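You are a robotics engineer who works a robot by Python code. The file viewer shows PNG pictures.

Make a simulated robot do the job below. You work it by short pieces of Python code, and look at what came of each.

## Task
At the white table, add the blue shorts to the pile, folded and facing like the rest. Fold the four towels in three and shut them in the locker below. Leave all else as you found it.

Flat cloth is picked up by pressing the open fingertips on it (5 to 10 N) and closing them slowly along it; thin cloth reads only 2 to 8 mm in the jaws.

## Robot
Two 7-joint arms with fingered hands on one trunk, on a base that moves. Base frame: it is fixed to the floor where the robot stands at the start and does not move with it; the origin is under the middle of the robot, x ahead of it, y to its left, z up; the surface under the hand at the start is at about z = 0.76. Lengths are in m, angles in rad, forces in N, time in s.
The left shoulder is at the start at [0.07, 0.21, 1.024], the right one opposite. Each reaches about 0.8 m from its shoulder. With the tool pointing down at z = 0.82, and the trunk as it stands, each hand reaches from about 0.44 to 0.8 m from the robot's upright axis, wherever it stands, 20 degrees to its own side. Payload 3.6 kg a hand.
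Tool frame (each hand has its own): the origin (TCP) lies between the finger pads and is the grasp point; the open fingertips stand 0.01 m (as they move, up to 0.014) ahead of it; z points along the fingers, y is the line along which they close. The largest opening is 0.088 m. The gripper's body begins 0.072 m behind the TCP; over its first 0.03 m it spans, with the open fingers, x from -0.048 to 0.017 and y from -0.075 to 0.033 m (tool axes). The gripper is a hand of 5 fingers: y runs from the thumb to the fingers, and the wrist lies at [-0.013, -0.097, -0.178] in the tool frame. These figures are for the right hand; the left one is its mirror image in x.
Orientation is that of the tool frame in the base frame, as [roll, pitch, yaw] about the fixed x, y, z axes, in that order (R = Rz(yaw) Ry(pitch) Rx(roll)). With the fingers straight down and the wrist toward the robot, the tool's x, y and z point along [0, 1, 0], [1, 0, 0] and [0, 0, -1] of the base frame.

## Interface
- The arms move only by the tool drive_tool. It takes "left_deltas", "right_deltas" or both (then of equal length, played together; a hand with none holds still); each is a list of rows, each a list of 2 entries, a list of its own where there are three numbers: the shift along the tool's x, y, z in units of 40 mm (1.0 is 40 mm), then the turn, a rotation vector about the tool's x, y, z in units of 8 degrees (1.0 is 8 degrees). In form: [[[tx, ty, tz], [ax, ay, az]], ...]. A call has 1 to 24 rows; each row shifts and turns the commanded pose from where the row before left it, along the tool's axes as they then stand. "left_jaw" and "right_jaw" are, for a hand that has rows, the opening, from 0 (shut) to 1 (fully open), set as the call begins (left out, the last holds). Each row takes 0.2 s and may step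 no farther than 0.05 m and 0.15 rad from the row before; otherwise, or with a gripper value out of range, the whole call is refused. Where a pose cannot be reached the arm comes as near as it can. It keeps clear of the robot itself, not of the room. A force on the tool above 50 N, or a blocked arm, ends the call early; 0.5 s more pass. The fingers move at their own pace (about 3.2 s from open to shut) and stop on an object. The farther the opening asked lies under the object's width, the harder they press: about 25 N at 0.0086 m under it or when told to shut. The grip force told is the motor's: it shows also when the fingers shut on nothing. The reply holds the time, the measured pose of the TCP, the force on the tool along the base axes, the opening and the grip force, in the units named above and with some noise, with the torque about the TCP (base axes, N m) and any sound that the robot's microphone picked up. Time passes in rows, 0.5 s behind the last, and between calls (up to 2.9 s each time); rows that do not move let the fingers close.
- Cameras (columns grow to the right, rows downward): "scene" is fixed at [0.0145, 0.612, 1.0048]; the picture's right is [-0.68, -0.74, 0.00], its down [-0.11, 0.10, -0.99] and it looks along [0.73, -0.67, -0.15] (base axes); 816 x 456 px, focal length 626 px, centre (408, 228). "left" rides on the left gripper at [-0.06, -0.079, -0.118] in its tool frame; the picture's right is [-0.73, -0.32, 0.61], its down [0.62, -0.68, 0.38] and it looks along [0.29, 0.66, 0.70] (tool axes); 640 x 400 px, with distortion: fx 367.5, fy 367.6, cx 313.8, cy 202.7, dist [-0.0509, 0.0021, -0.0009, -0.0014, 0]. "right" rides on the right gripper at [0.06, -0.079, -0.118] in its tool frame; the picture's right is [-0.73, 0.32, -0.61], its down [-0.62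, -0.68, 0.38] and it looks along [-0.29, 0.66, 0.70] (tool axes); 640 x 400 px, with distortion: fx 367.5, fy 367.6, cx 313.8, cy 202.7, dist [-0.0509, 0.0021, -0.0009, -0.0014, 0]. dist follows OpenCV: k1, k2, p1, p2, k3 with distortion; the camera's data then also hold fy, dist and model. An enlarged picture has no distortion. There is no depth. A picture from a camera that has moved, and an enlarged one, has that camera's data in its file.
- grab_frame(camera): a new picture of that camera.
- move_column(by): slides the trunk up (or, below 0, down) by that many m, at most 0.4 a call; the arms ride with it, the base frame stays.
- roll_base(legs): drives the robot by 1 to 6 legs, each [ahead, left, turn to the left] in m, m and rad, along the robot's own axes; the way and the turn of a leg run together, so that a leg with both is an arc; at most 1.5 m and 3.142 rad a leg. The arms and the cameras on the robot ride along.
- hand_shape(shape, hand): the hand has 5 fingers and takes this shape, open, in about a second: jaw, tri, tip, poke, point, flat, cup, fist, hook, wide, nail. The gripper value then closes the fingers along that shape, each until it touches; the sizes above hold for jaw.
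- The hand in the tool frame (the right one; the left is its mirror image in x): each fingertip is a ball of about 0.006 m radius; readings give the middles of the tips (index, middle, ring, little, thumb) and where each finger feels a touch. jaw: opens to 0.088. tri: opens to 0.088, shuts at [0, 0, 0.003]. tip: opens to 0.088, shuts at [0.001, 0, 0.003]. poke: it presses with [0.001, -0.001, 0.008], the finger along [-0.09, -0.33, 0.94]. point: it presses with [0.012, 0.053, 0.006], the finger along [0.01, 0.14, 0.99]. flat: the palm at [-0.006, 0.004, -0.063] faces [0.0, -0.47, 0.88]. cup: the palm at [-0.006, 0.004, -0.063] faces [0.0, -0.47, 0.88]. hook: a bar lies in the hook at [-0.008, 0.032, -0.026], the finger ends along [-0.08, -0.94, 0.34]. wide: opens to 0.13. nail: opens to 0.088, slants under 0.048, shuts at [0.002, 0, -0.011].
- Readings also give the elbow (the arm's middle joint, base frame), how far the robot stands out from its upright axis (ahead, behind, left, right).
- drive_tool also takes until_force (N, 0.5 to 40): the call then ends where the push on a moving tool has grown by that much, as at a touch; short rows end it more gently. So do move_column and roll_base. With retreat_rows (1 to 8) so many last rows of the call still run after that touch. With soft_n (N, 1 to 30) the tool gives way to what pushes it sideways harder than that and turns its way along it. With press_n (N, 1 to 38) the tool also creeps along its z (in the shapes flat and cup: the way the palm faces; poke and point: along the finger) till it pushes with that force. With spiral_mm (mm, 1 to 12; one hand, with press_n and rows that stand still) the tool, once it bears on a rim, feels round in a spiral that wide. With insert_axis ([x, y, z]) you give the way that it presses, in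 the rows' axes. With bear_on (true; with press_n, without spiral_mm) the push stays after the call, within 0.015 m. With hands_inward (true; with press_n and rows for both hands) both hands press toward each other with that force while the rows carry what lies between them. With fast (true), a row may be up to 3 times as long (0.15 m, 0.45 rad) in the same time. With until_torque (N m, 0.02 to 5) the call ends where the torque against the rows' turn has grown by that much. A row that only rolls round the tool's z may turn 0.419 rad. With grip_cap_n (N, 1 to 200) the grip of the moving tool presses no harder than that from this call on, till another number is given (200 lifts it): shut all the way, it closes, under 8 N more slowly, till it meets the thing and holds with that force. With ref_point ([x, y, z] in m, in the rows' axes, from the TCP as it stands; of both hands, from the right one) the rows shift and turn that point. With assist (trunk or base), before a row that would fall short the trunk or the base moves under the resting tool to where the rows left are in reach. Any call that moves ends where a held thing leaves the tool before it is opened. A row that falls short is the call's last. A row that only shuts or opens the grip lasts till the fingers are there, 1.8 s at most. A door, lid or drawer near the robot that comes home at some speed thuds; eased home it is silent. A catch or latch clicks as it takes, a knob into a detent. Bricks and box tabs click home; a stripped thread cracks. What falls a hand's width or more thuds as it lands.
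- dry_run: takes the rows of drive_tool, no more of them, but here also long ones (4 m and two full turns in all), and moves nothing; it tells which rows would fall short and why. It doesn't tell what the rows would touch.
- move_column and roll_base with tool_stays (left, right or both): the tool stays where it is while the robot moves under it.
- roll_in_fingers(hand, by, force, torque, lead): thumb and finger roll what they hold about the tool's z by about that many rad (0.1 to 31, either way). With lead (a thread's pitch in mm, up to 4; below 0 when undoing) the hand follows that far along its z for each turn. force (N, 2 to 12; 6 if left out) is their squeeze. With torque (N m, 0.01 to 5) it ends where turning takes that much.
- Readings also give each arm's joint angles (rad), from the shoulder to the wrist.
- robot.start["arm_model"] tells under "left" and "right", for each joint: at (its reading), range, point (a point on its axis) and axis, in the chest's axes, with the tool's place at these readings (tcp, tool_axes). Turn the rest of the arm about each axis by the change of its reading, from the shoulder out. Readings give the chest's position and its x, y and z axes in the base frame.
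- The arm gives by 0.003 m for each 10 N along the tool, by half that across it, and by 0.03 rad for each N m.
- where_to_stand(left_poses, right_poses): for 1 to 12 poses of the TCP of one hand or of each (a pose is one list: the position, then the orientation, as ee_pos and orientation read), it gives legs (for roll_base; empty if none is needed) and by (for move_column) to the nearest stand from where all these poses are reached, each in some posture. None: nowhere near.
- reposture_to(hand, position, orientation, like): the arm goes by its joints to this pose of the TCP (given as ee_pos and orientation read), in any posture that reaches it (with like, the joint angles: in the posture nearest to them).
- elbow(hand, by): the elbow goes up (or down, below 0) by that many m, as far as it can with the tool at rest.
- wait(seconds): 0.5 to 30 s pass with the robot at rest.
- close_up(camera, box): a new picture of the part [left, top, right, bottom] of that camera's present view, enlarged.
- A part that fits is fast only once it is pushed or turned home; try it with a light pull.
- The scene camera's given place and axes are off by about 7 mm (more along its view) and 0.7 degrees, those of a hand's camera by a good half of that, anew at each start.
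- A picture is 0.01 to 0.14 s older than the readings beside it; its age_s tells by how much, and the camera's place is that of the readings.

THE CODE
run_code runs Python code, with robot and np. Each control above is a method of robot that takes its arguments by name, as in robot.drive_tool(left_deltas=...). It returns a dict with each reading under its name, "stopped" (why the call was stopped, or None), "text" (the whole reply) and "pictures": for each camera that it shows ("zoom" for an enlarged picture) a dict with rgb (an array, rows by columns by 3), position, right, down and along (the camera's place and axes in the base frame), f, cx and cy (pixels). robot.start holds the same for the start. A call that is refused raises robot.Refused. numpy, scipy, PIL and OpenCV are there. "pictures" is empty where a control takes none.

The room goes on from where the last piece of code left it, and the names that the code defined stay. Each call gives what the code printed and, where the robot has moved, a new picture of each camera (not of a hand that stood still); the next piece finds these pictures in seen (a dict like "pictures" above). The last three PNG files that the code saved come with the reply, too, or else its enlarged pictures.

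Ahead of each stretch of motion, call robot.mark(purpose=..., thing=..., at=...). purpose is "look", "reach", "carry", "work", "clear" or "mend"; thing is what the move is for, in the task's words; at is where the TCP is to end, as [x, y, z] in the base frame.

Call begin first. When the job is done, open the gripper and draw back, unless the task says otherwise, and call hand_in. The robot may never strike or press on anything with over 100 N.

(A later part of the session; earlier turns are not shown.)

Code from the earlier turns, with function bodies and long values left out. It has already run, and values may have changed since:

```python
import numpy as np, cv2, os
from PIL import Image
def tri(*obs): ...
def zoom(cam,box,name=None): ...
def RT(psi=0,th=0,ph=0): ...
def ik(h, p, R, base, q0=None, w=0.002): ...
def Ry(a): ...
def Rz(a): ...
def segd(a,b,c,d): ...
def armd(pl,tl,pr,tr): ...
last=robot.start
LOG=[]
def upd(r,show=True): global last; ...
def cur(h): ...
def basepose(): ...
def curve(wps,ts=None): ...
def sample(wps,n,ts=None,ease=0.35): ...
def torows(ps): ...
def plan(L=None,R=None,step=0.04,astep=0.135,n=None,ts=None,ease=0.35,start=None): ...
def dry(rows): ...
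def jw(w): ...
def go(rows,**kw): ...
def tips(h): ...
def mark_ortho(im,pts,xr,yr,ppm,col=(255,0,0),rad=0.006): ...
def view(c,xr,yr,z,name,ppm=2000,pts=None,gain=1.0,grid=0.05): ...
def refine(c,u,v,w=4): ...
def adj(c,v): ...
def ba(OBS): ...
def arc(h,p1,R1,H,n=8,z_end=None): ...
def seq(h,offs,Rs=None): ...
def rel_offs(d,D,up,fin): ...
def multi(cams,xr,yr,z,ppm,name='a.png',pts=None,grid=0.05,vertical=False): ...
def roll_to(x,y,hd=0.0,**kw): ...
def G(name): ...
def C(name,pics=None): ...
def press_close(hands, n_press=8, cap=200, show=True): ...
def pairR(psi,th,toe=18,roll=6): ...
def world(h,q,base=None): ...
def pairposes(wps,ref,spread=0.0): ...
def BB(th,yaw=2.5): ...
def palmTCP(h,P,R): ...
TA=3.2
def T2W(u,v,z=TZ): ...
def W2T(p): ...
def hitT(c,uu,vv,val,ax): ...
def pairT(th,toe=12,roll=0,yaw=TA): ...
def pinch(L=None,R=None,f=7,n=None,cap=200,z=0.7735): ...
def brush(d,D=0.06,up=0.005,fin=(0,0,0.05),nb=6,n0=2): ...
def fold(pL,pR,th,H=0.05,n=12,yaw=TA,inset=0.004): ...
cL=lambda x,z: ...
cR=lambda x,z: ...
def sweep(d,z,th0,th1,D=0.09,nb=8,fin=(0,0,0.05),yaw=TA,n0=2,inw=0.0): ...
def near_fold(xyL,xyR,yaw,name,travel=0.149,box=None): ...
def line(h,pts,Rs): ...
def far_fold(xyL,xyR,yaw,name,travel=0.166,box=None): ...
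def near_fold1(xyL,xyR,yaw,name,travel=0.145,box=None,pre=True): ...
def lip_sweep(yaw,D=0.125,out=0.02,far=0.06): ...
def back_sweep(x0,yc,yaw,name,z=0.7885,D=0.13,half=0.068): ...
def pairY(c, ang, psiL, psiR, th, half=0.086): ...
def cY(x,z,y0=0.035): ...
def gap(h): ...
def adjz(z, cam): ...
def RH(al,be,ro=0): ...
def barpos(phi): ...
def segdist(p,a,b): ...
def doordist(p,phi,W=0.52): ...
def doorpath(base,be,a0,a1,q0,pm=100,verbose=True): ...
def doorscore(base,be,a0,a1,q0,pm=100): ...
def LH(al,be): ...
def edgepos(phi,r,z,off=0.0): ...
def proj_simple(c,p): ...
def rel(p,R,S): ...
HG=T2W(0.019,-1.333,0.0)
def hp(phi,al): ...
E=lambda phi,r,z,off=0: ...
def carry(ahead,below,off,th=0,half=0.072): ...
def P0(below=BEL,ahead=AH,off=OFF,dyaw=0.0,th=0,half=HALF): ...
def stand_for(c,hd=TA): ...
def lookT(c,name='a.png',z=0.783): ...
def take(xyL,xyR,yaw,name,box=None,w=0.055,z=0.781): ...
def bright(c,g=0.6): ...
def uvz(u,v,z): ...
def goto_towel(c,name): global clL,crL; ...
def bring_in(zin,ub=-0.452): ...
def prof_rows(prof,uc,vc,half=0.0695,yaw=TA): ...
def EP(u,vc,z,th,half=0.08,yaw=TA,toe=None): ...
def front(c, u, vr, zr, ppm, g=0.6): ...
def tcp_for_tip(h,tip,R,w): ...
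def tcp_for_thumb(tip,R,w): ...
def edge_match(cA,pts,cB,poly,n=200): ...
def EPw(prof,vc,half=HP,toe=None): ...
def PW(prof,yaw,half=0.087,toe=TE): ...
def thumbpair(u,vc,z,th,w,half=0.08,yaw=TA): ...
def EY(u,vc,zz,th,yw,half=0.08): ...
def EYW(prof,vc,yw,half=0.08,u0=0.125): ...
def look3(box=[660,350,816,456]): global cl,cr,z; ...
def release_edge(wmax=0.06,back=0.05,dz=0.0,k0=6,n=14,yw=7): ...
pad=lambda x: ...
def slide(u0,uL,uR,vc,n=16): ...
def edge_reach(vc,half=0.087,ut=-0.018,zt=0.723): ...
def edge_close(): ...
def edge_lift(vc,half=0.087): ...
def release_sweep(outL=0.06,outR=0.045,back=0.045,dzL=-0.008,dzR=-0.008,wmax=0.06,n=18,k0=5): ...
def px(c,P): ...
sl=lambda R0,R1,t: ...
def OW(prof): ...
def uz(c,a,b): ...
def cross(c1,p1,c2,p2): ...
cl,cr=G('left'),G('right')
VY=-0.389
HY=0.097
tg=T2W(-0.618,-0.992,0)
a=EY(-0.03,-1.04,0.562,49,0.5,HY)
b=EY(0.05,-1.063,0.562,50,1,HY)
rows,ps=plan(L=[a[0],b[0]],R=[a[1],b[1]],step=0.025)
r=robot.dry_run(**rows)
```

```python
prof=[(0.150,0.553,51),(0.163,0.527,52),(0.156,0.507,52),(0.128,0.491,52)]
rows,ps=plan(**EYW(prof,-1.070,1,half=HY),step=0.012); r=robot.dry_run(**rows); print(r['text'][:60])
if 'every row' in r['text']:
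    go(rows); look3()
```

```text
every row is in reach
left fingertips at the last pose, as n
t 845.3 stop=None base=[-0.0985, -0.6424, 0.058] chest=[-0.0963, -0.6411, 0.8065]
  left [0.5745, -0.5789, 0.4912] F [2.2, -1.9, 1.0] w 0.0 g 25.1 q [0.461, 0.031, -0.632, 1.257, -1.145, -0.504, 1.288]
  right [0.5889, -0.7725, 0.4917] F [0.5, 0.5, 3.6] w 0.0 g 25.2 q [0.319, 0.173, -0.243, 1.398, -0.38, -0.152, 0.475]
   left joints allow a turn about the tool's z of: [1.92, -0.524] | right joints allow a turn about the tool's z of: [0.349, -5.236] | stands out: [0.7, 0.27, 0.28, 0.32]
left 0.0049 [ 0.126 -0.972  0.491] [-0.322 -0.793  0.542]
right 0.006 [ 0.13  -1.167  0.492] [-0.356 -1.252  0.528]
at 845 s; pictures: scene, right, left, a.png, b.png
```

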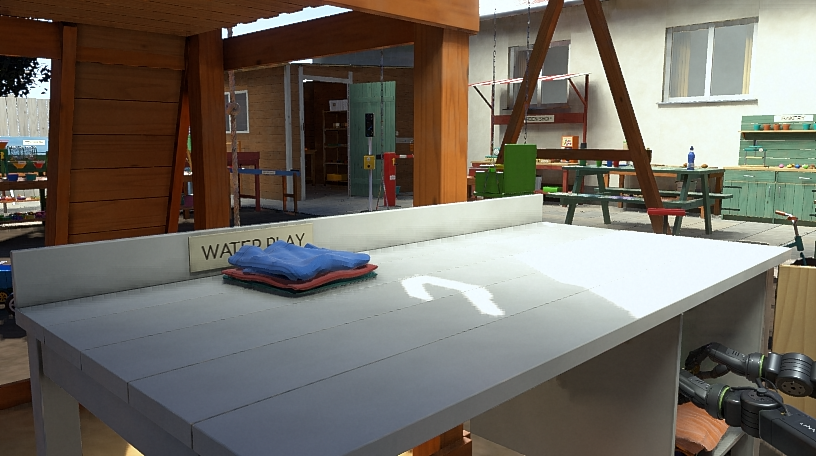

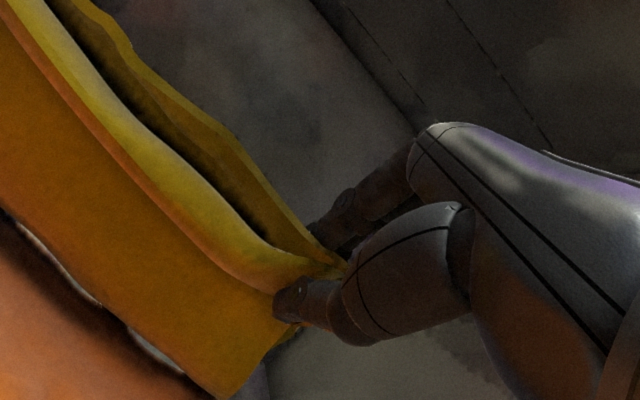

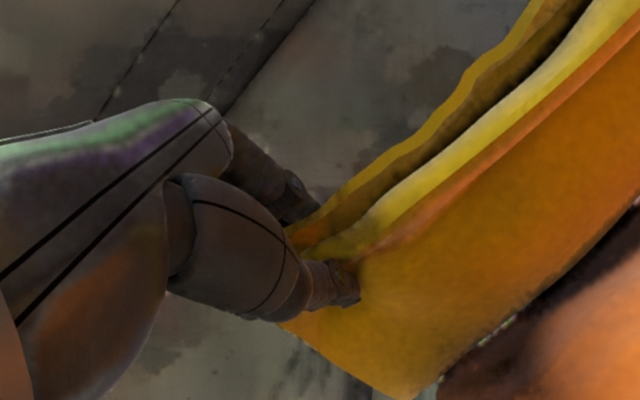

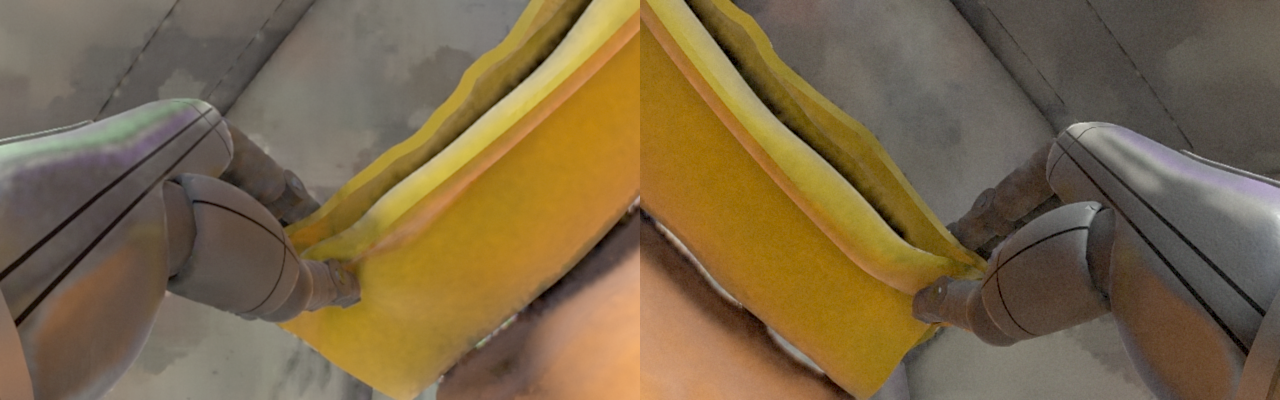

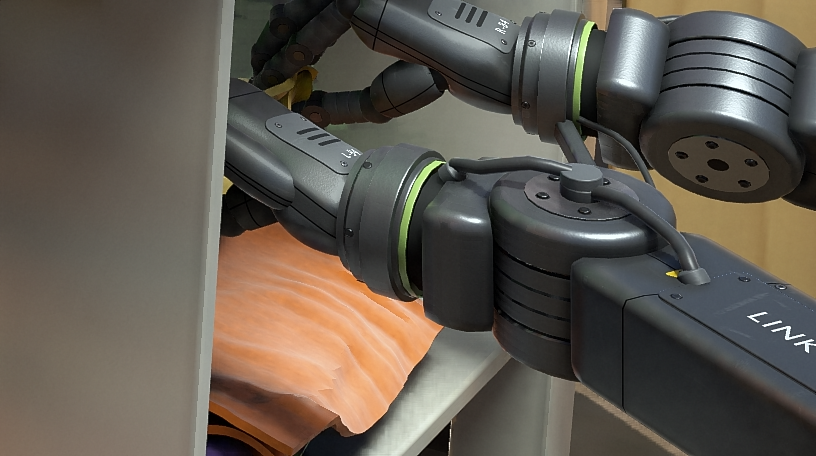

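```python
prof=[(0.106,0.470,52),(0.094,0.441,52)]
rows,ps=plan(**EYW(prof,-1.071,1,half=HY),step=0.011); r=robot.dry_run(**rows); print(r['text'][:60])
if 'every row' in r['text']:
    go(rows); look3([670,360,790,456])
    for h in ('left','right'): print(h,np.array([W2T(t) for t in tips(h)]).round(3).tolist())
    Image.fromarray(np.vstack([front(cl,0.08,(-0.92,-1.24),(0.36,0.48),3000),front(cr,0.08,(-0.92,-1.24),(0.36,0.48),3000)])).save('c.png')
```

```text
every row is in reach
left fingertips at the last pose, as n
t 847.4 stop=None base=[-0.0985, -0.6424, 0.058] chest=[-0.0966, -0.641, 0.8066]
  left [0.5405, -0.5834, 0.441] F [2.4, -1.8, 1.6] w 0.0 g 25.0 q [0.367, 0.045, -0.67, 1.229, -1.398, -0.515, 1.543]
  right [0.5545, -0.7766, 0.4405] F [0.3, 0.1, 3.9] w 0.0 g 24.4 q [0.192, 0.098, -0.143, 1.374, -0.445, -0.003, 0.429]
   left joints allow a turn about the tool's z of: [1.92, -0.524] | right joints allow a turn about the tool's z of: [0.175, -5.061] | stands out: [0.66, 0.27, 0.28, 0.29]
left 0.0049 [ 0.092 -0.975  0.441] [-0.349 -0.79   0.528]
right 0.006 [ 0.095 -1.169  0.44 ] [-0.391 -1.233  0.512]
left [[0.1, -0.981, 0.442], [0.101, -0.967, 0.442], [0.094, -0.952, 0.443], [0.089, -0.939, 0.453], [0.09, -0.972, 0.431]]
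right [[0.101, -1.164, 0.441], [0.103, -1.172, 0.443], [0.1, -1.191, 0.443], [0.092, -1.203, 0.452], [0.091, -1.17, 0.428]]
at 847 s; pictures: scene, right, left, a.png, b.png, c.png
```

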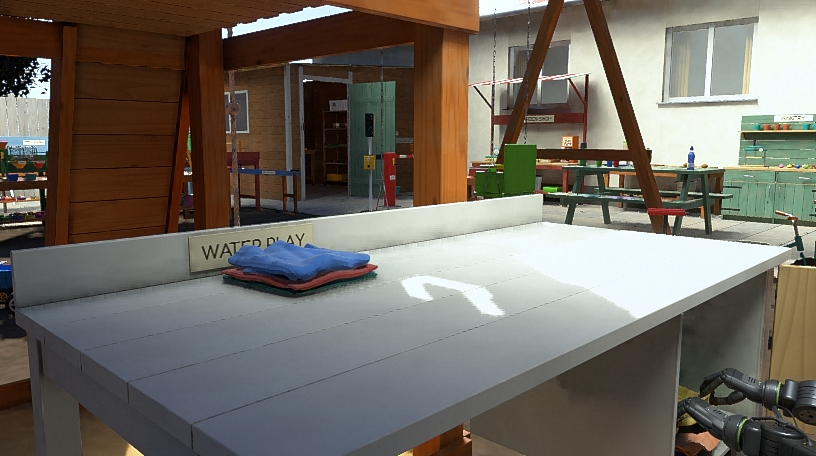

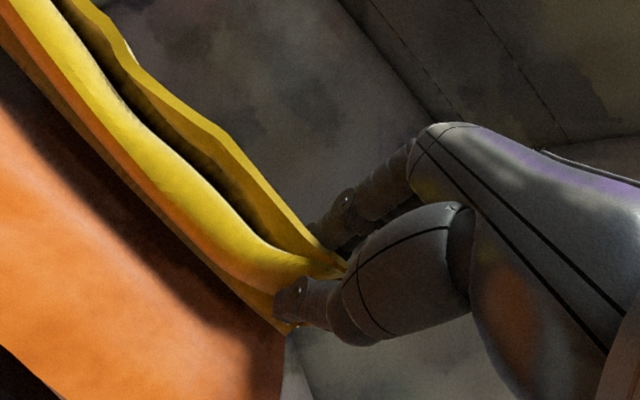

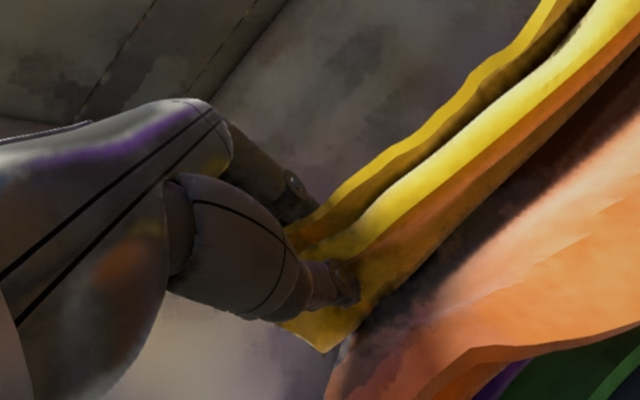

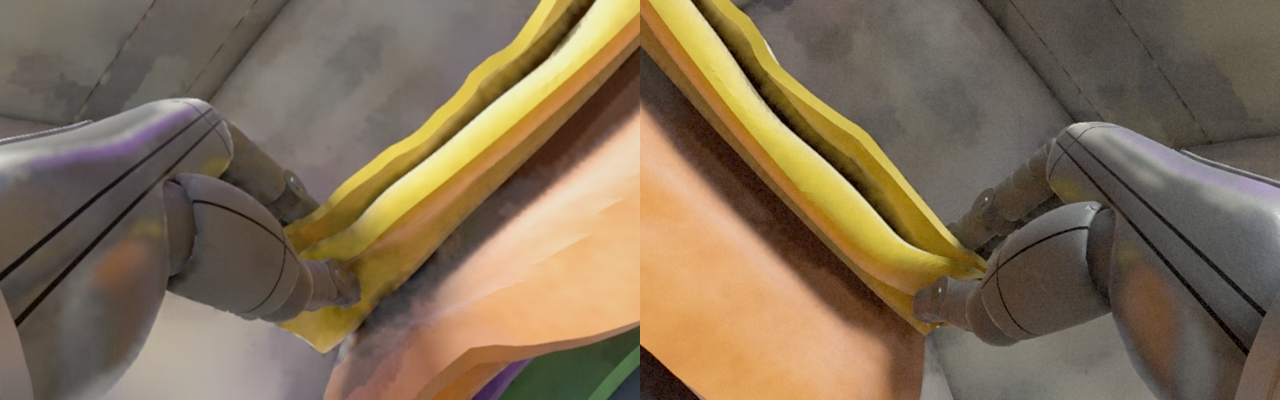

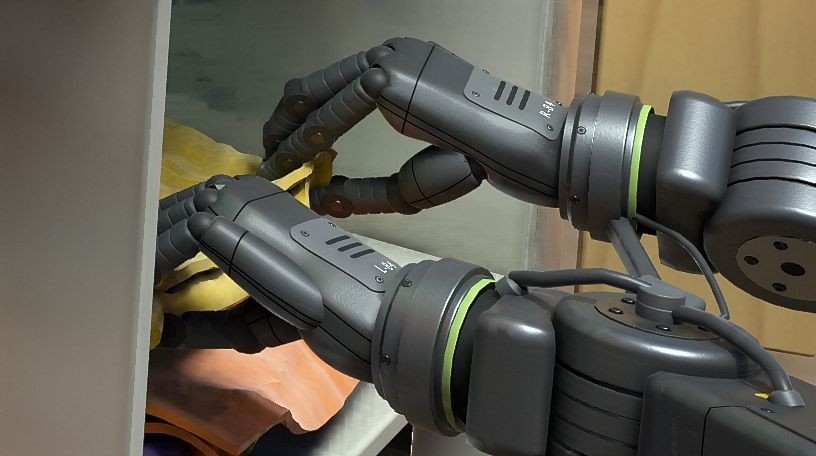

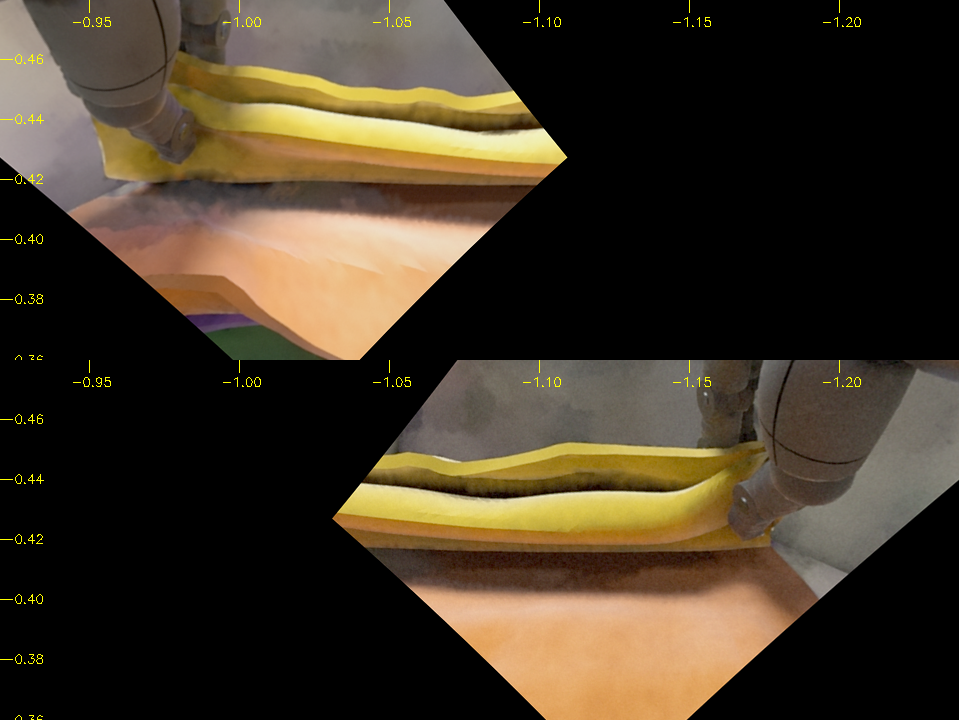

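```python
rows,pe=release_sweep(outL=0.018,outR=0.012,back=0.055,dzL=-0.003,dzR=-0.003,n=14)
r=robot.dry_run(**rows); print(r['text'][:100])
if 'every row' in r['text']:
    robot.mark(purpose='clear',thing='yellow towel',at=[float(x) for x in pe])
    r=go(rows,left_jaw=jw(0.06),right_jaw=jw(0.06)); look3([670,360,790,456])
    Image.fromarray(np.vstack([front(cl,0.06,(-0.92,-1.24),(0.35,0.47),3000),front(cr,0.06,(-0.92,-1.24),(0.35,0.47),3000)])).save('c.png')
```

```text
every row is in reach
left fingertips at the last pose, as now bent (base frame): [[0.509, -0.571, 0
t 850.7 stop=None base=[-0.0985, -0.6424, 0.058] chest=[-0.0969, -0.641, 0.807]
  left [0.5014, -0.5652, 0.4578] F [1.7, -0.9, 0.8] w 0.0601 g 0.1 q [0.274, 0.18, -0.726, 1.491, -1.197, -0.597, 1.377]
  right [0.5154, -0.791, 0.4555] F [0.8, -0.4, 3.6] w 0.0594 g 0.0 q [0.061, 0.18, -0.166, 1.592, -0.407, -0.089, 0.454]
   left joints allow a turn about the tool's z of: [1.92, -0.698] | right joints allow a turn about the tool's z of: [0.349, -2.094] | stands out: [0.64, 0.27, 0.32, 0.32]
left 0.062 [ 0.054 -0.955  0.458] [-0.375 -0.75   0.519]
right 0.0611 [ 0.056 -1.181  0.456] [-0.432 -1.257  0.507]
at 851 s; pictures: scene, right, left, a.png, b.png, c.png
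```

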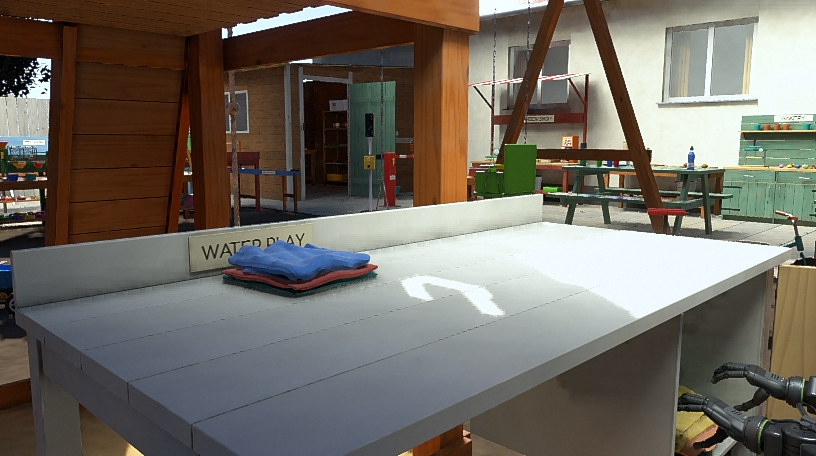

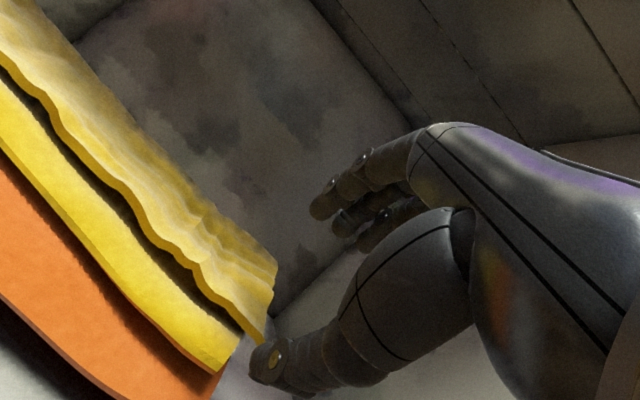

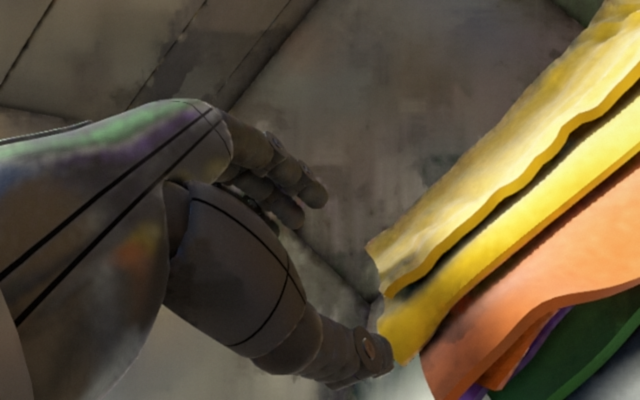

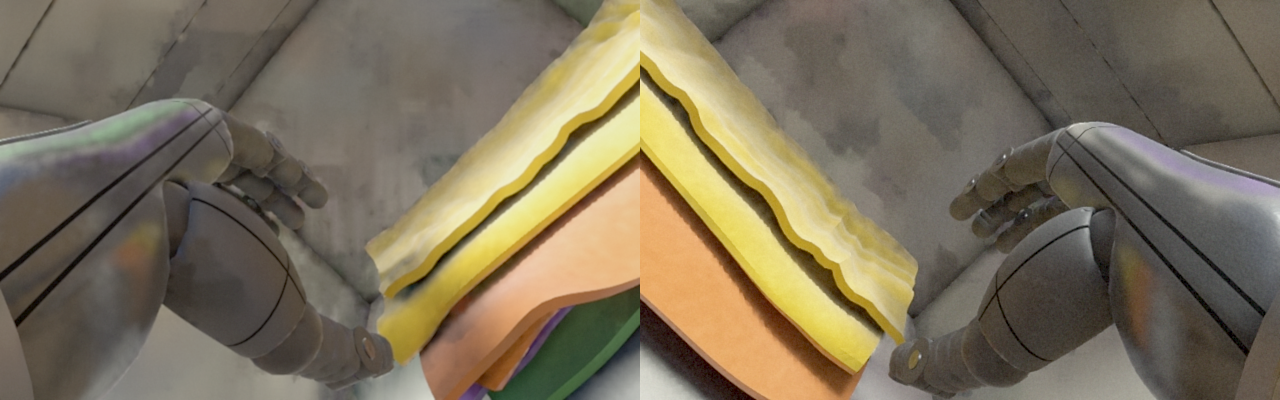

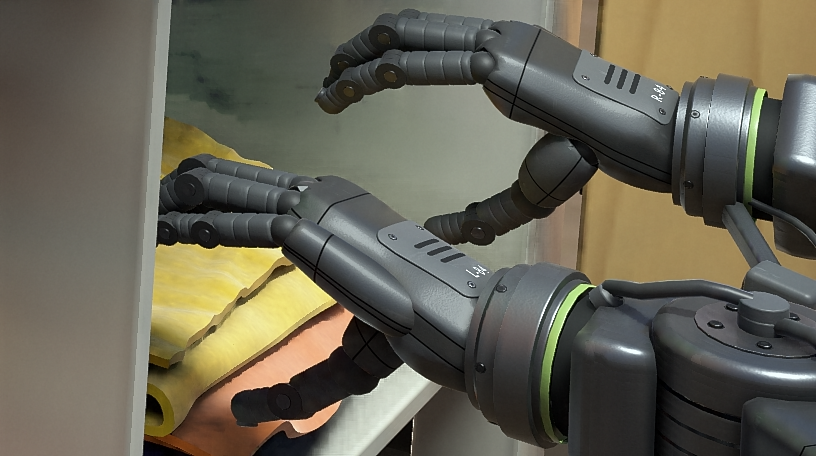

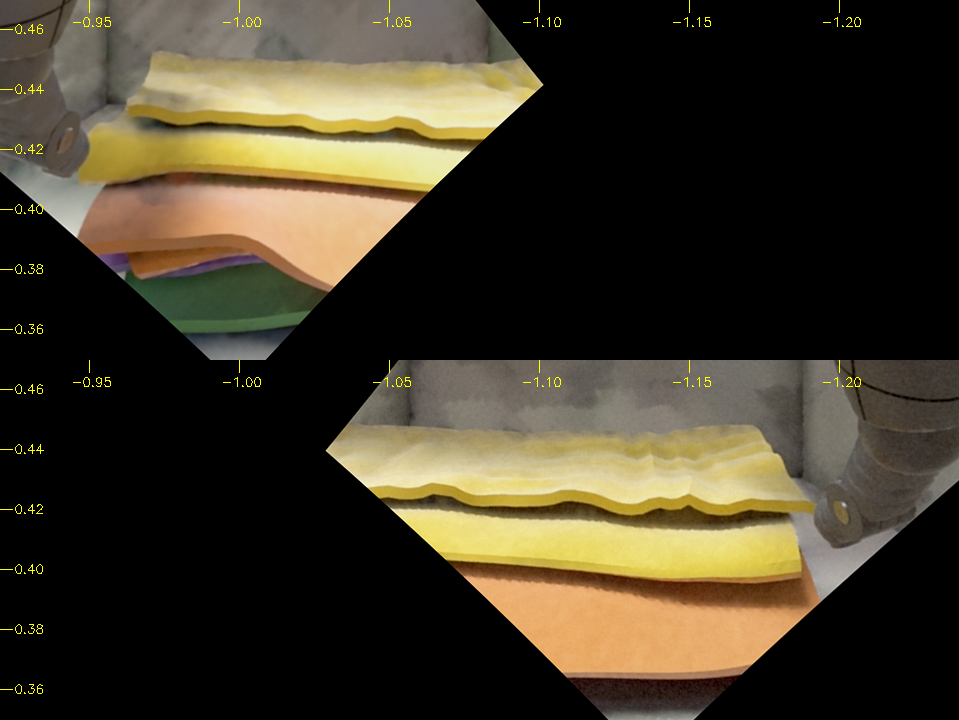

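```python
cl_prev,cr_prev=cl,cr
b=last['robot x, y, heading']; B=W2T([b[0],b[1],0])
w1=EP(0.015,-1.06,0.485,47,half=0.105); w2=EP(-0.015,-1.04,0.53,34,half=0.09,toe=11)
rows,ps=plan(L=[w1[0],w2[0]],R=[w1[1],w2[1]],step=0.025,astep=0.08); r=robot.dry_run(**rows); print(r['text'][:100])
if 'every row' in r['text']:
    go(rows); look3([670,370,770,456])
    pts=[T2W(u,v,0.385) for u in (0.033,) for v in np.arange(-1.25,-0.9,0.025)]
    multi([bright(cl,0.7),bright(cr,0.7)],(0.42,0.72),(-0.85,-0.50),0.385,1800,'c.png',pts=pts)
```

```text
every row is in reach
left fingertips at the last pose, as now bent (base frame): [[0.463, -0.574, 0
t 852.5 stop=None base=[-0.0985, -0.6424, 0.058] chest=[-0.097, -0.6409, 0.8064]
  left [0.432, -0.5646, 0.5295] F [1.1, -0.8, 0.3] w 0.0601 g 0.2 q [0.302, 0.323, -0.757, 2.035, -0.38, -1.082, 0.716]
  right [0.4409, -0.7438, 0.5288] F [0.5, -0.2, 2.2] w 0.0594 g 0.1 q [0.08, 0.34, -0.391, 2.129, -0.152, -0.918, 0.396]
   left joints allow a turn about the tool's z of: [5.061, -0.873] | right joints allow a turn about the tool's z of: [0.524, -4.887] | stands out: [0.58, 0.27, 0.36, 0.37]
left 0.062 [-0.015 -0.95   0.53 ] [-0.371 -0.707  0.529]
right 0.0611 [-0.016 -1.13   0.529] [-0.428 -1.298  0.517]
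at 853 s; pictures: scene, right, left, a.png, b.png, c.png
```

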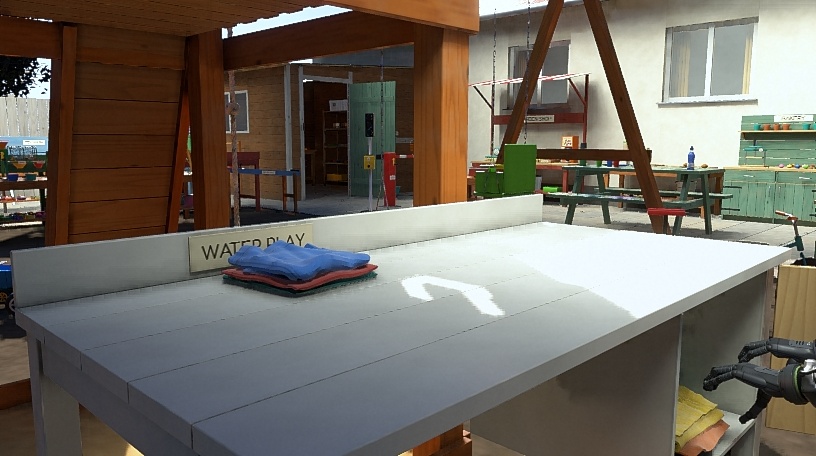

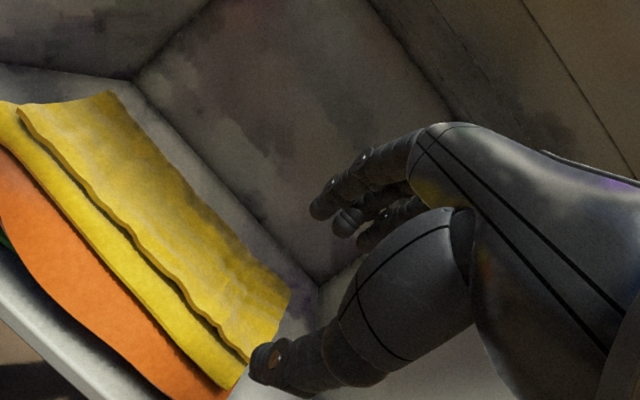

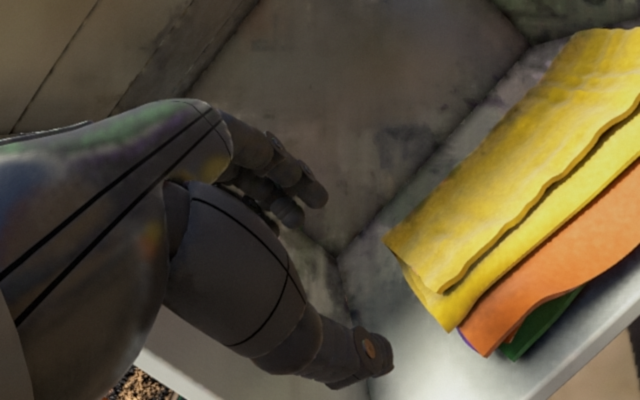

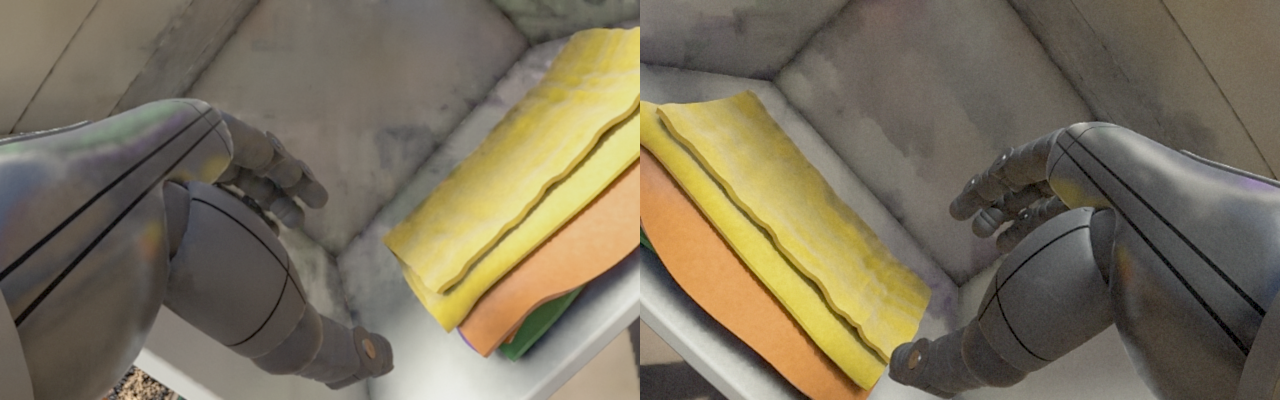

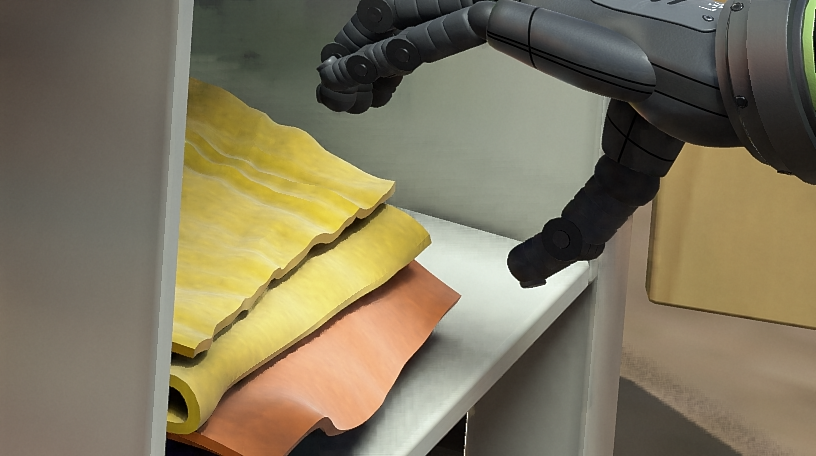

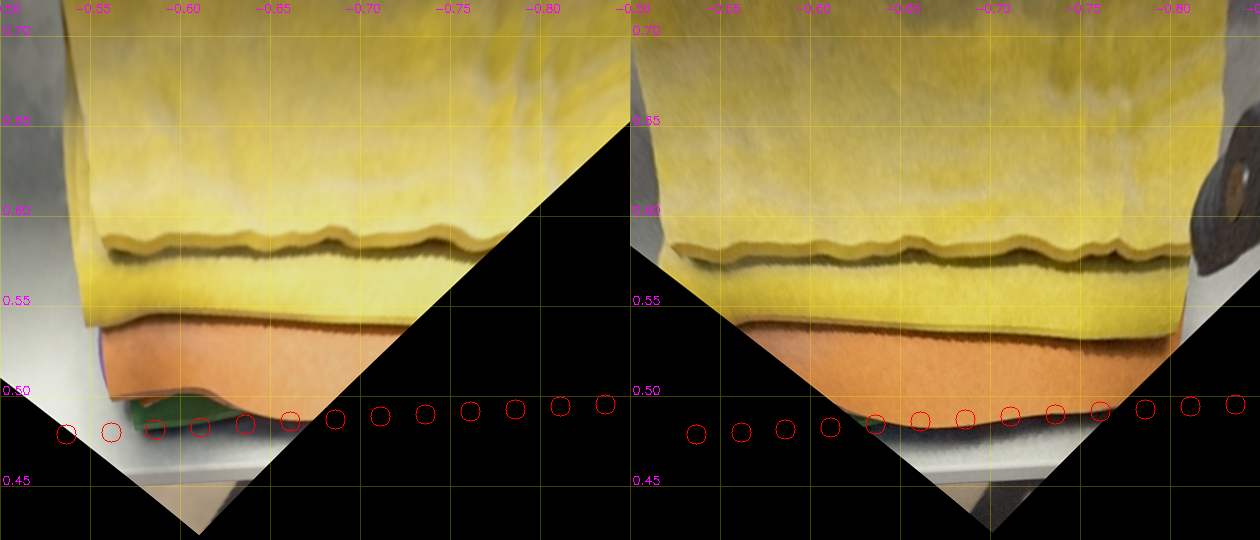

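```python
def sil(c,cols,rng,col='orange'):
    # lowest orange pixel per column
    im=c['rgb'].astype(int); out=[]
    for x in cols:
        m=(im[:,x,0]>1.5*im[:,x,1])&(im[:,x,0]>2*im[:,x,2])&(im[:,x,0]>70)
        ys=np.nonzero(m)[0]
        if len(ys) and ys.max()<397: out.append((x,ys.max()))
    return out
def match(c1,c2,cols1,cols2):
    s1,s2=sil(c1,cols1,None),sil(c2,cols2,None); res=[]
    for p1 in s1:
        best=min((cross(c1,p1,c2,p2) for p2 in s2),key=lambda ab:abs(ab[0][1]-ab[1][1]))
        if abs(best[0][1]-best[1][1])<0.003: res.append(best[0].tolist())
    return res
print(match(cl_prev,cl,range(470,640,20),range(490,640,2)))
print(match(cr_prev,cr,range(5,130,20),range(0,180,2)))
print('floor edge by left cam',[hitT(cl,a,b,0.360,2).round(3).tolist() for a,b in [(530,392),(580,345),(635,295)]])
print('yellow',[W2T(tri((cl,*a),(cr,*b))[0]).round(3).tolist() for a,b in [((385,238),(108,92)),((440,293),(18,110)),((580,31),(290,292))]])
```

```text
[[0.038, -0.965, 0.397], [0.053, -0.966, 0.384], [0.05, -0.988, 0.388], [0.041, -0.999, 0.395], [0.038, -1.006, 0.396], [0.039, -1.012, 0.392], [0.041, -1.017, 0.388], [0.04, -1.023, 0.386]]
[[0.043, -1.114, 0.376], [0.043, -1.123, 0.375], [0.044, -1.132, 0.374], [0.045, -1.142, 0.373], [0.046, -1.151, 0.373], [0.048, -1.16, 0.372]]
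floor edge by left cam [[0.032, -0.955, 0.36], [0.033, -0.997, 0.36], [0.033, -1.04, 0.36]]
yellow [[0.15, -0.956, 0.45], [0.062, -0.962, 0.434], [0.158, -1.19, 0.444]]
at 853 s; pictures: none, as the robot has not moved
```

```python
print('hinge',W2T(HG).round(3),'edge at 107',W2T(edgepos(107,0.36,0.7,0)).round(3),W2T(edgepos(107,0.36,0.7,0.04)).round(3),'shut',W2T(edgepos(0,0.34,0.7,0)).round(3))
print('scene door check:')
sc=G('scene'); print([px(sc,edgepos(107,r_,0.738,o_)).round().tolist() for r_ in (0.02,0.1) for o_ in (-0.01,0.01)])
def DP(phi,r,zz,off,yaw,th): return (edgepos(phi,r,zz,off),Rz(TA+yaw)@Ry(-th)@RT(0))
BS=T2W(-0.642,-1.0,0); base=(BS[0],BS[1],0.056,1.117)
way=[DP(107,0.34,0.80,-0.10,-20,15),DP(107,0.34,0.80,0.03,-22,5),DP(107,0.34,0.76,0.065,-18,0),DP(107,0.34,0.705,0.06,-12,0),DP(92,0.335,0.70,0.035,-8,3),DP(75,0.33,0.70,0.035,0,8),DP(58,0.32,0.70,0.03,10,15),DP(42,0.32,0.695,0.025,15,27),DP(27,0.33,0.69,0.022,12,42),DP(13,0.34,0.68,0.02,8,52),DP(0,0.345,0.675,0.018,4,56)]
q=np.array(last['right_joint angles'])
for p,R in way:
    q,ep,er,pts=ik('right',p,R,base,q); print(W2T(p).round(3),'err %.3f %.1f'%(ep,er),q.round(2),'elb',W2T(pts[3]).round(2),'wr',W2T(pts[5]).round(2))
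```

```text
hinge [ 0.019 -1.333  0.   ] edge at 107 [-0.325 -1.438  0.7  ] [-0.314 -1.477  0.7  ] shut [ 0.019 -0.993  0.7  ]
scene door check:
[[788.0, 259.0], [788.0, 258.0], [831.0, 262.0], [830.0, 261.0]]
[-0.335 -1.337  0.8  ] err 0.029 3.3 [-0.06  1.65 -1.03  2.47 -0.44 -1.14  2.13] elb [-0.56 -1.52  1.12] wr [-0.46 -1.32  0.92]
[-0.297 -1.461  0.8  ] err 0.000 0.0 [-0.05  1.96 -0.88  2.24 -0.05 -0.63  2.16] elb [-0.55 -1.5   1.21] wr [-0.41 -1.43  0.97]
[-0.287 -1.495  0.76 ] err 0.000 0.0 [-0.21  1.87 -0.75  2.    0.03 -0.41  2.02] elb [-0.54 -1.51  1.18] wr [-0.38 -1.48  0.94]
[-0.289 -1.49   0.705] err 0.000 0.0 [-0.25  1.67 -0.71  1.86 -0.04 -0.35  1.86] elb [-0.55 -1.52  1.12] wr [-0.39 -1.48  0.88]
[-0.315 -1.38   0.7  ] err 0.000 0.0 [-0.27  1.56 -0.74  2.16 -0.2  -0.7   1.84] elb [-0.56 -1.52  1.09] wr [-0.42 -1.38  0.87]
[-0.309 -1.281  0.7  ] err 0.000 0.0 [-0.18  1.3  -0.81  2.27 -0.27 -0.88  1.56] elb [-0.57 -1.5   1.01] wr [-0.43 -1.29  0.86]
[-0.268 -1.189  0.7  ] err 0.000 0.0 [ 0.    1.01 -0.92  2.21 -0.33 -0.89  1.3 ] elb [-0.56 -1.46  0.94] wr [-0.4  -1.23  0.85]
[-0.214 -1.112  0.695] err 0.000 0.0 [ 0.09  0.74 -0.96  2.01 -0.58 -0.77  1.29] elb [-0.54 -1.4   0.88] wr [-0.37 -1.17  0.81]
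[-0.15  -1.049  0.69 ] err 0.000 0.0 [ 0.17  0.45 -1.    1.66 -1.1  -0.72  1.63] elb [-0.51 -1.32  0.84] wr [-0.33 -1.1   0.76]
[-0.077 -1.006  0.68 ] err 0.000 0.0 [ 0.39  0.2  -1.12  1.17 -1.43 -0.82  2.05] elb [-0.45 -1.25  0.84] wr [-0.27 -1.05  0.71]
[ 0.001 -0.988  0.675] err 0.000 0.0 [ 0.66 -0.16 -1.24  0.37 -1.59 -0.9   2.53] elb [-0.38 -1.13  0.89] wr [-0.2  -1.01  0.69]
at 853 s; pictures: none, as the robot has not moved
```

```python
for i,r in enumerate(LOG):
    if 'right_ee_pos' in r and r['right_ee_pos'][1]<-0.9: print(i,W2T(r['right_ee_pos']).round(2),W2T(r['right_elbow']).round(2),W2T(r['robot x, y, heading'][:2]+[0]).round(2),r['chest position'][2],np.round(r['right_orientation'],2))
for bu,bv,cz in [(-0.62,-0.88,1.10),(-0.61,-0.84,1.10)]:
    BS=T2W(bu,bv,0); base=(BS[0],BS[1],0.056,cz); print('base',bu,bv,cz)
    way=[DP(107,0.32,0.80,-0.22,-20,22),DP(107,0.32,0.80,-0.08,-35,12),DP(107,0.32,0.795,0.04,-38,4),DP(107,0.32,0.755,0.075,-36,0),DP(107,0.32,0.708,0.07,-34,0),DP(92,0.32,0.705,0.04,-32,3),DP(75,0.32,0.705,0.035,-26,8),DP(58,0.32,0.70,0.03,-16,15),DP(42,0.32,0.695,0.025,-5,27),DP(27,0.33,0.69,0.022,0,42),DP(13,0.34,0.68,0.02,2,52),DP(0,0.345,0.675,0.018,2,56)]
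    q=np.array(last['right_joint angles'])
    for p,R in way:
        q,ep,er,pts=ik('right',p,R,base,q); print(W2T(p).round(3),'err %.3f %.1f'%(ep,er),q.round(2),'elb',W2T(pts[3]).round(2),'wr',W2T(pts[5]).round(2))
```

```text
78 [ 0.06 -1.33  0.84] [-0.03 -1.66  1.08] [-0.29 -1.23  0.  ] 1.1957 [-3.01 -0.04  1.9 ]
79 [ 0.06 -1.34  0.8 ] [-0.05 -1.66  1.06] [-0.29 -1.23  0.  ] 1.1957 [3.14 0.   1.93]
80 [ 0.06 -1.34  0.77] [-0.06 -1.66  1.04] [-0.29 -1.23  0.  ] 1.1957 [3.14 0.   1.94]
81 [ 0.06 -1.34  0.77] [-0.06 -1.66  1.04] [-0.29 -1.23  0.  ] 1.1957 [3.14 0.   1.93]
82 [ 0.06 -1.34  0.77] [-0.06 -1.66  1.04] [-0.29 -1.23  0.  ] 1.1958 [ 3.14 -0.    1.94]
83 [ 0.21 -1.34  0.79] [ 0.02 -1.61  1.09] [-0.29 -1.23  0.  ] 1.1962 [-2.8  -0.1   1.91]
84 [ 0.16 -1.32  0.8 ] [-0.02 -1.63  1.06] [-0.29 -1.23  0.  ] 1.1956 [3.06 0.03 1.93]
85 [ 0.34 -1.34  0.83] [ 0.05 -1.57  1.11] [-0.29 -1.23  0.  ] 1.1964 [-3.14  0.    1.94]
86 [ 0.38 -1.34  0.8 ] [ 0.06 -1.53  1.09] [-0.29 -1.23  0.  ] 1.1951 [-3.14 -0.    1.95]
87 [ 0.38 -1.34  0.77] [ 0.06 -1.51  1.08] [-0.29 -1.23  0.  ] 1.1952 [3.14 0.01 1.96]
88 [ 0.38 -1.34  0.77] [ 0.06 -1.51  1.08] [-0.29 -1.23  0.  ] 1.1952 [-3.14  0.    1.96]
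89 [ 0.21 -1.34  0.8 ] [-0.02 -1.64  1.06] [-0.29 -1.23  0.  ] 1.195 [2.95 0.06 1.95]
90 [ 0.11 -1.34  0.84] [-0.02 -1.66  1.1 ] [-0.29 -1.23  0.  ] 1.1959 [-3.01 -0.04  1.94]
91 [ 0.11 -1.32  0.85] [-0.02 -1.64  1.08] [-0.29 -1.23  0.  ] 1.1961 [-3.07 -0.02  1.96]
134 [-0.32 -1.37  0.7 ] [-0.72 -1.44  0.92] [-0.64 -1.01  0.  ] 1.0803 [ 2.97 -0.    1.25]
135 [-0.32 -1.39  0.71] [-0.72 -1.44  0.92] [-0.64 -1.01  0.  ] 1.0803 [2.96 0.   1.24]
136 [-0.32 -1.39  0.92] [-0.72 -1.44  1.14] [-0.64 -1.01  0.  ] 1.3006 [ 2.97 -0.    1.25]
158 [ 0.21 -1.32  0.83] [-0.16 -1.46  1.01] [-0.36 -1.17  0.  ] 1.2759 [3.14 0.   1.94]
159 [ 0.21 -1.32  0.78] [-0.16 -1.45  1.01] [-0.36 -1.17  0.  ] 1.2759 [3.14 0.   1.94]
160 [ 0.21 -1.32  0.78] [-0.16 -1.45  1.  ] [-0.36 -1.17  0.  ] 1.276 [3.14 0.   1.94]
161 [ 0.21 -1.32  0.78] [-0.16 -1.45  1.01] [-0.36 -1.17  0.  ] 1.276 [3.14 0.   1.94]
162 [ 0.21 -1.32  0.78] [-0.16 -1.45  1.01] [-0.36 -1.17  0.  ] 1.276 [ 3.13 -0.    1.95]
163 [ 0.2  -1.33  0.83] [-0.16 -1.47  1.01] [-0.36 -1.17  0.  ] 1.2759 [-3.14 -0.    1.94]
base -0.62 -0.88 1.1
[-0.351 -1.216  0.8  ] err 0.036 7.8 [-0.12  1.65 -1.29  2.47 -0.94 -1.37  2.35] elb [-0.54 -1.4   1.09] wr [-0.51 -1.2   0.88]
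[-0.31 -1.35  0.8 ] err 0.000 0.0 [-0.01  2.01 -1.03  2.39 -0.17 -0.94  2.42] elb [-0.54 -1.38  1.21] wr [-0.43 -1.28  0.95]
[-0.275 -1.465  0.795] err 0.000 0.0 [-0.17  2.05 -0.86  1.92  0.05 -0.41  2.39] elb [-0.51 -1.37  1.22] wr [-0.37 -1.41  0.97]
[-0.265 -1.498  0.755] err 0.000 0.0 [-0.41  1.95 -0.68  1.67  0.08 -0.23  2.32] elb [-0.49 -1.38  1.18] wr [-0.35 -1.45  0.93]
[-0.267 -1.494  0.708] err 0.000 0.0 [-0.56  1.79 -0.5   1.58  0.06 -0.25  2.21] elb [-0.5  -1.39  1.13] wr [-0.35 -1.45  0.89]
[-0.299 -1.384  0.705] err 0.000 0.0 [-0.45  1.82 -0.67  2.02 -0.17 -0.68  2.4 ] elb [-0.51 -1.39  1.14] wr [-0.4  -1.34  0.88]
[-0.299 -1.284  0.705] err 0.000 0.0 [-0.43  1.6  -0.62  2.25 -0.23 -1.    2.12] elb [-0.53 -1.4   1.08] wr [-0.41 -1.24  0.87]
[-0.268 -1.189  0.7  ] err 0.000 0.0 [-0.23  1.24 -0.72  2.29 -0.38 -1.12  1.73] elb [-0.56 -1.37  0.98] wr [-0.41 -1.16  0.85]
[-0.214 -1.112  0.695] err 0.000 0.0 [-0.08  0.96 -0.84  2.14 -0.66 -1.01  1.59] elb [-0.55 -1.33  0.91] wr [-0.38 -1.11  0.81]
[-0.15  -1.049  0.69 ] err 0.000 0.0 [ 0.06  0.71 -0.93  1.86 -1.05 -0.9   1.73] elb [-0.52 -1.27  0.85] wr [-0.34 -1.06  0.76]
[-0.077 -1.006  0.68 ] err 0.000 0.0 [ 0.26  0.5  -1.02  1.49 -1.34 -0.85  2.  ] elb [-0.46 -1.22  0.83] wr [-0.28 -1.03  0.71]
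[ 0.001 -0.988  0.675] err 0.000 0.0 [ 0.47  0.31 -1.08  1.07 -1.49 -0.82  2.26] elb [-0.4  -1.16  0.84] wr [-0.2  -1.01  0.69]
base -0.61 -0.84 1.1
[-0.351 -1.216  0.8  ] err 0.049 8.0 [-1.11  1.35 -0.15  2.47 -0.84 -1.37  2.02] elb [-0.59 -1.35  1.04] wr [-0.49 -1.14  0.87]
[-0.31 -1.35  0.8 ] err 0.000 0.0 [-1.11  0.78  0.81  2.29  0.38 -0.88  0.96] elb [-0.72 -1.28  0.99] wr [-0.43 -1.28  0.95]
[-0.275 -1.465  0.795] err 0.000 0.0 [-1.06  1.06  0.89  1.8   0.84 -0.8   0.7 ] elb [-0.65 -1.33  1.02] wr [-0.37 -1.41  0.97]
[-0.265 -1.498  0.755] err 0.000 0.0 [-1.01  1.22  0.7   1.52  1.05 -0.64  0.55] elb [-0.6  -1.35  1.03] wr [-0.35 -1.45  0.93]
[-0.267 -1.494  0.708] err 0.000 0.0 [-0.88  1.26  0.43  1.43  1.04 -0.49  0.58] elb [-0.59 -1.35  1.03] wr [-0.35 -1.45  0.89]
[-0.299 -1.384  0.705] err 0.000 0.0 [-0.91  0.89  0.56  1.91  0.53 -0.73  0.77] elb [-0.67 -1.3   0.97] wr [-0.4  -1.34  0.88]
[-0.299 -1.284  0.705] err 0.000 0.0 [-0.85  0.68  0.41  2.18  0.21 -0.81  0.81] elb [-0.7  -1.25  0.93] wr [-0.41 -1.24  0.87]
[-0.268 -1.189  0.7  ] err 0.000 0.0 [-0.72  0.53  0.17  2.26 -0.06 -0.77  0.74] elb [-0.69 -1.21  0.88] wr [-0.41 -1.16  0.85]
[-0.214 -1.112  0.695] err 0.000 0.0 [-0.55  0.39 -0.02  2.14 -0.27 -0.53  0.66] elb [-0.67 -1.17  0.84] wr [-0.38 -1.11  0.81]
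[-0.15  -1.049  0.69 ] err 0.000 0.0 [-0.38  0.1  -0.05  1.89 -0.46 -0.15  0.55] elb [-0.63 -1.08  0.81] wr [-0.34 -1.06  0.76]
[-0.077 -1.006  0.68 ] err 0.000 0.0 [-0.15 -0.11  0.04  1.54 -0.51  0.18  0.4 ] elb [-0.56 -1.02  0.79] wr [-0.28 -1.03  0.71]
[ 0.001 -0.988  0.675] err 0.000 0.0 [ 0.14 -0.19  0.15  1.15 -0.5   0.36  0.27] elb [-0.47 -1.    0.81] wr [-0.2  -1.01  0.69]
at 853 s; pictures: none, as the robot has not moved
```

```python
robot.mark(purpose='reach',thing='locker door',at=[float(x) for x in edgepos(107,0.29,0.708,0.07)])
tg=T2W(-0.632,-0.925,0); roll_to(tg[0],tg[1],0.056)
print([W2T(t).round(3) for t in tips('left')[:2]])
if max(W2T(t)[0] for h in ('left','right') for t in tips(h))<-0.035 and last['stopped'] is None:
    upd(robot.move_column(by=0.30))
cl,cr=G('left'),G('right')
z=adjz(zoom('scene',[640,220,816,456],'b.png'),'scene')
```

```text
t 854.2 stop=None base=[-0.1858, -0.5752, 0.059] chest=[-0.1891, -0.578, 0.8072]
  left [0.3438, -0.4982, 0.5319] F [1.3, -0.7, 1.1] w 0.0601 g 0.0 q [0.304, 0.328, -0.752, 2.026, -0.372, -1.073, 0.719]
  right [0.3526, -0.6777, 0.5309] F [0.8, 0.1, 2.4] w 0.0594 g 0.1 q [0.091, 0.333, -0.396, 2.119, -0.154, -0.923, 0.393]
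   stands out: [0.58, 0.27, 0.36, 0.37]
[array([-0.069, -0.891,  0.548]), array([-0.067, -0.877,  0.551])]
t 858.4 stop=None base=[-0.1854, -0.575, 0.059] chest=[-0.1904, -0.5797, 1.1068]
  left [0.3439, -0.498, 0.831] F [1.3, -0.9, 0.5] w 0.0601 g 0.0 q [0.305, 0.333, -0.75, 2.023, -0.367, -1.068, 0.723]
  right [0.3526, -0.6777, 0.8301] F [0.8, 0.6, 1.8] w 0.0594 g 0.0 q [0.096, 0.328, -0.4, 2.112, -0.159, -0.923, 0.391]
   stands out: [0.58, 0.27, 0.36, 0.37]
at 858 s; pictures: scene, right, left, b.png
```

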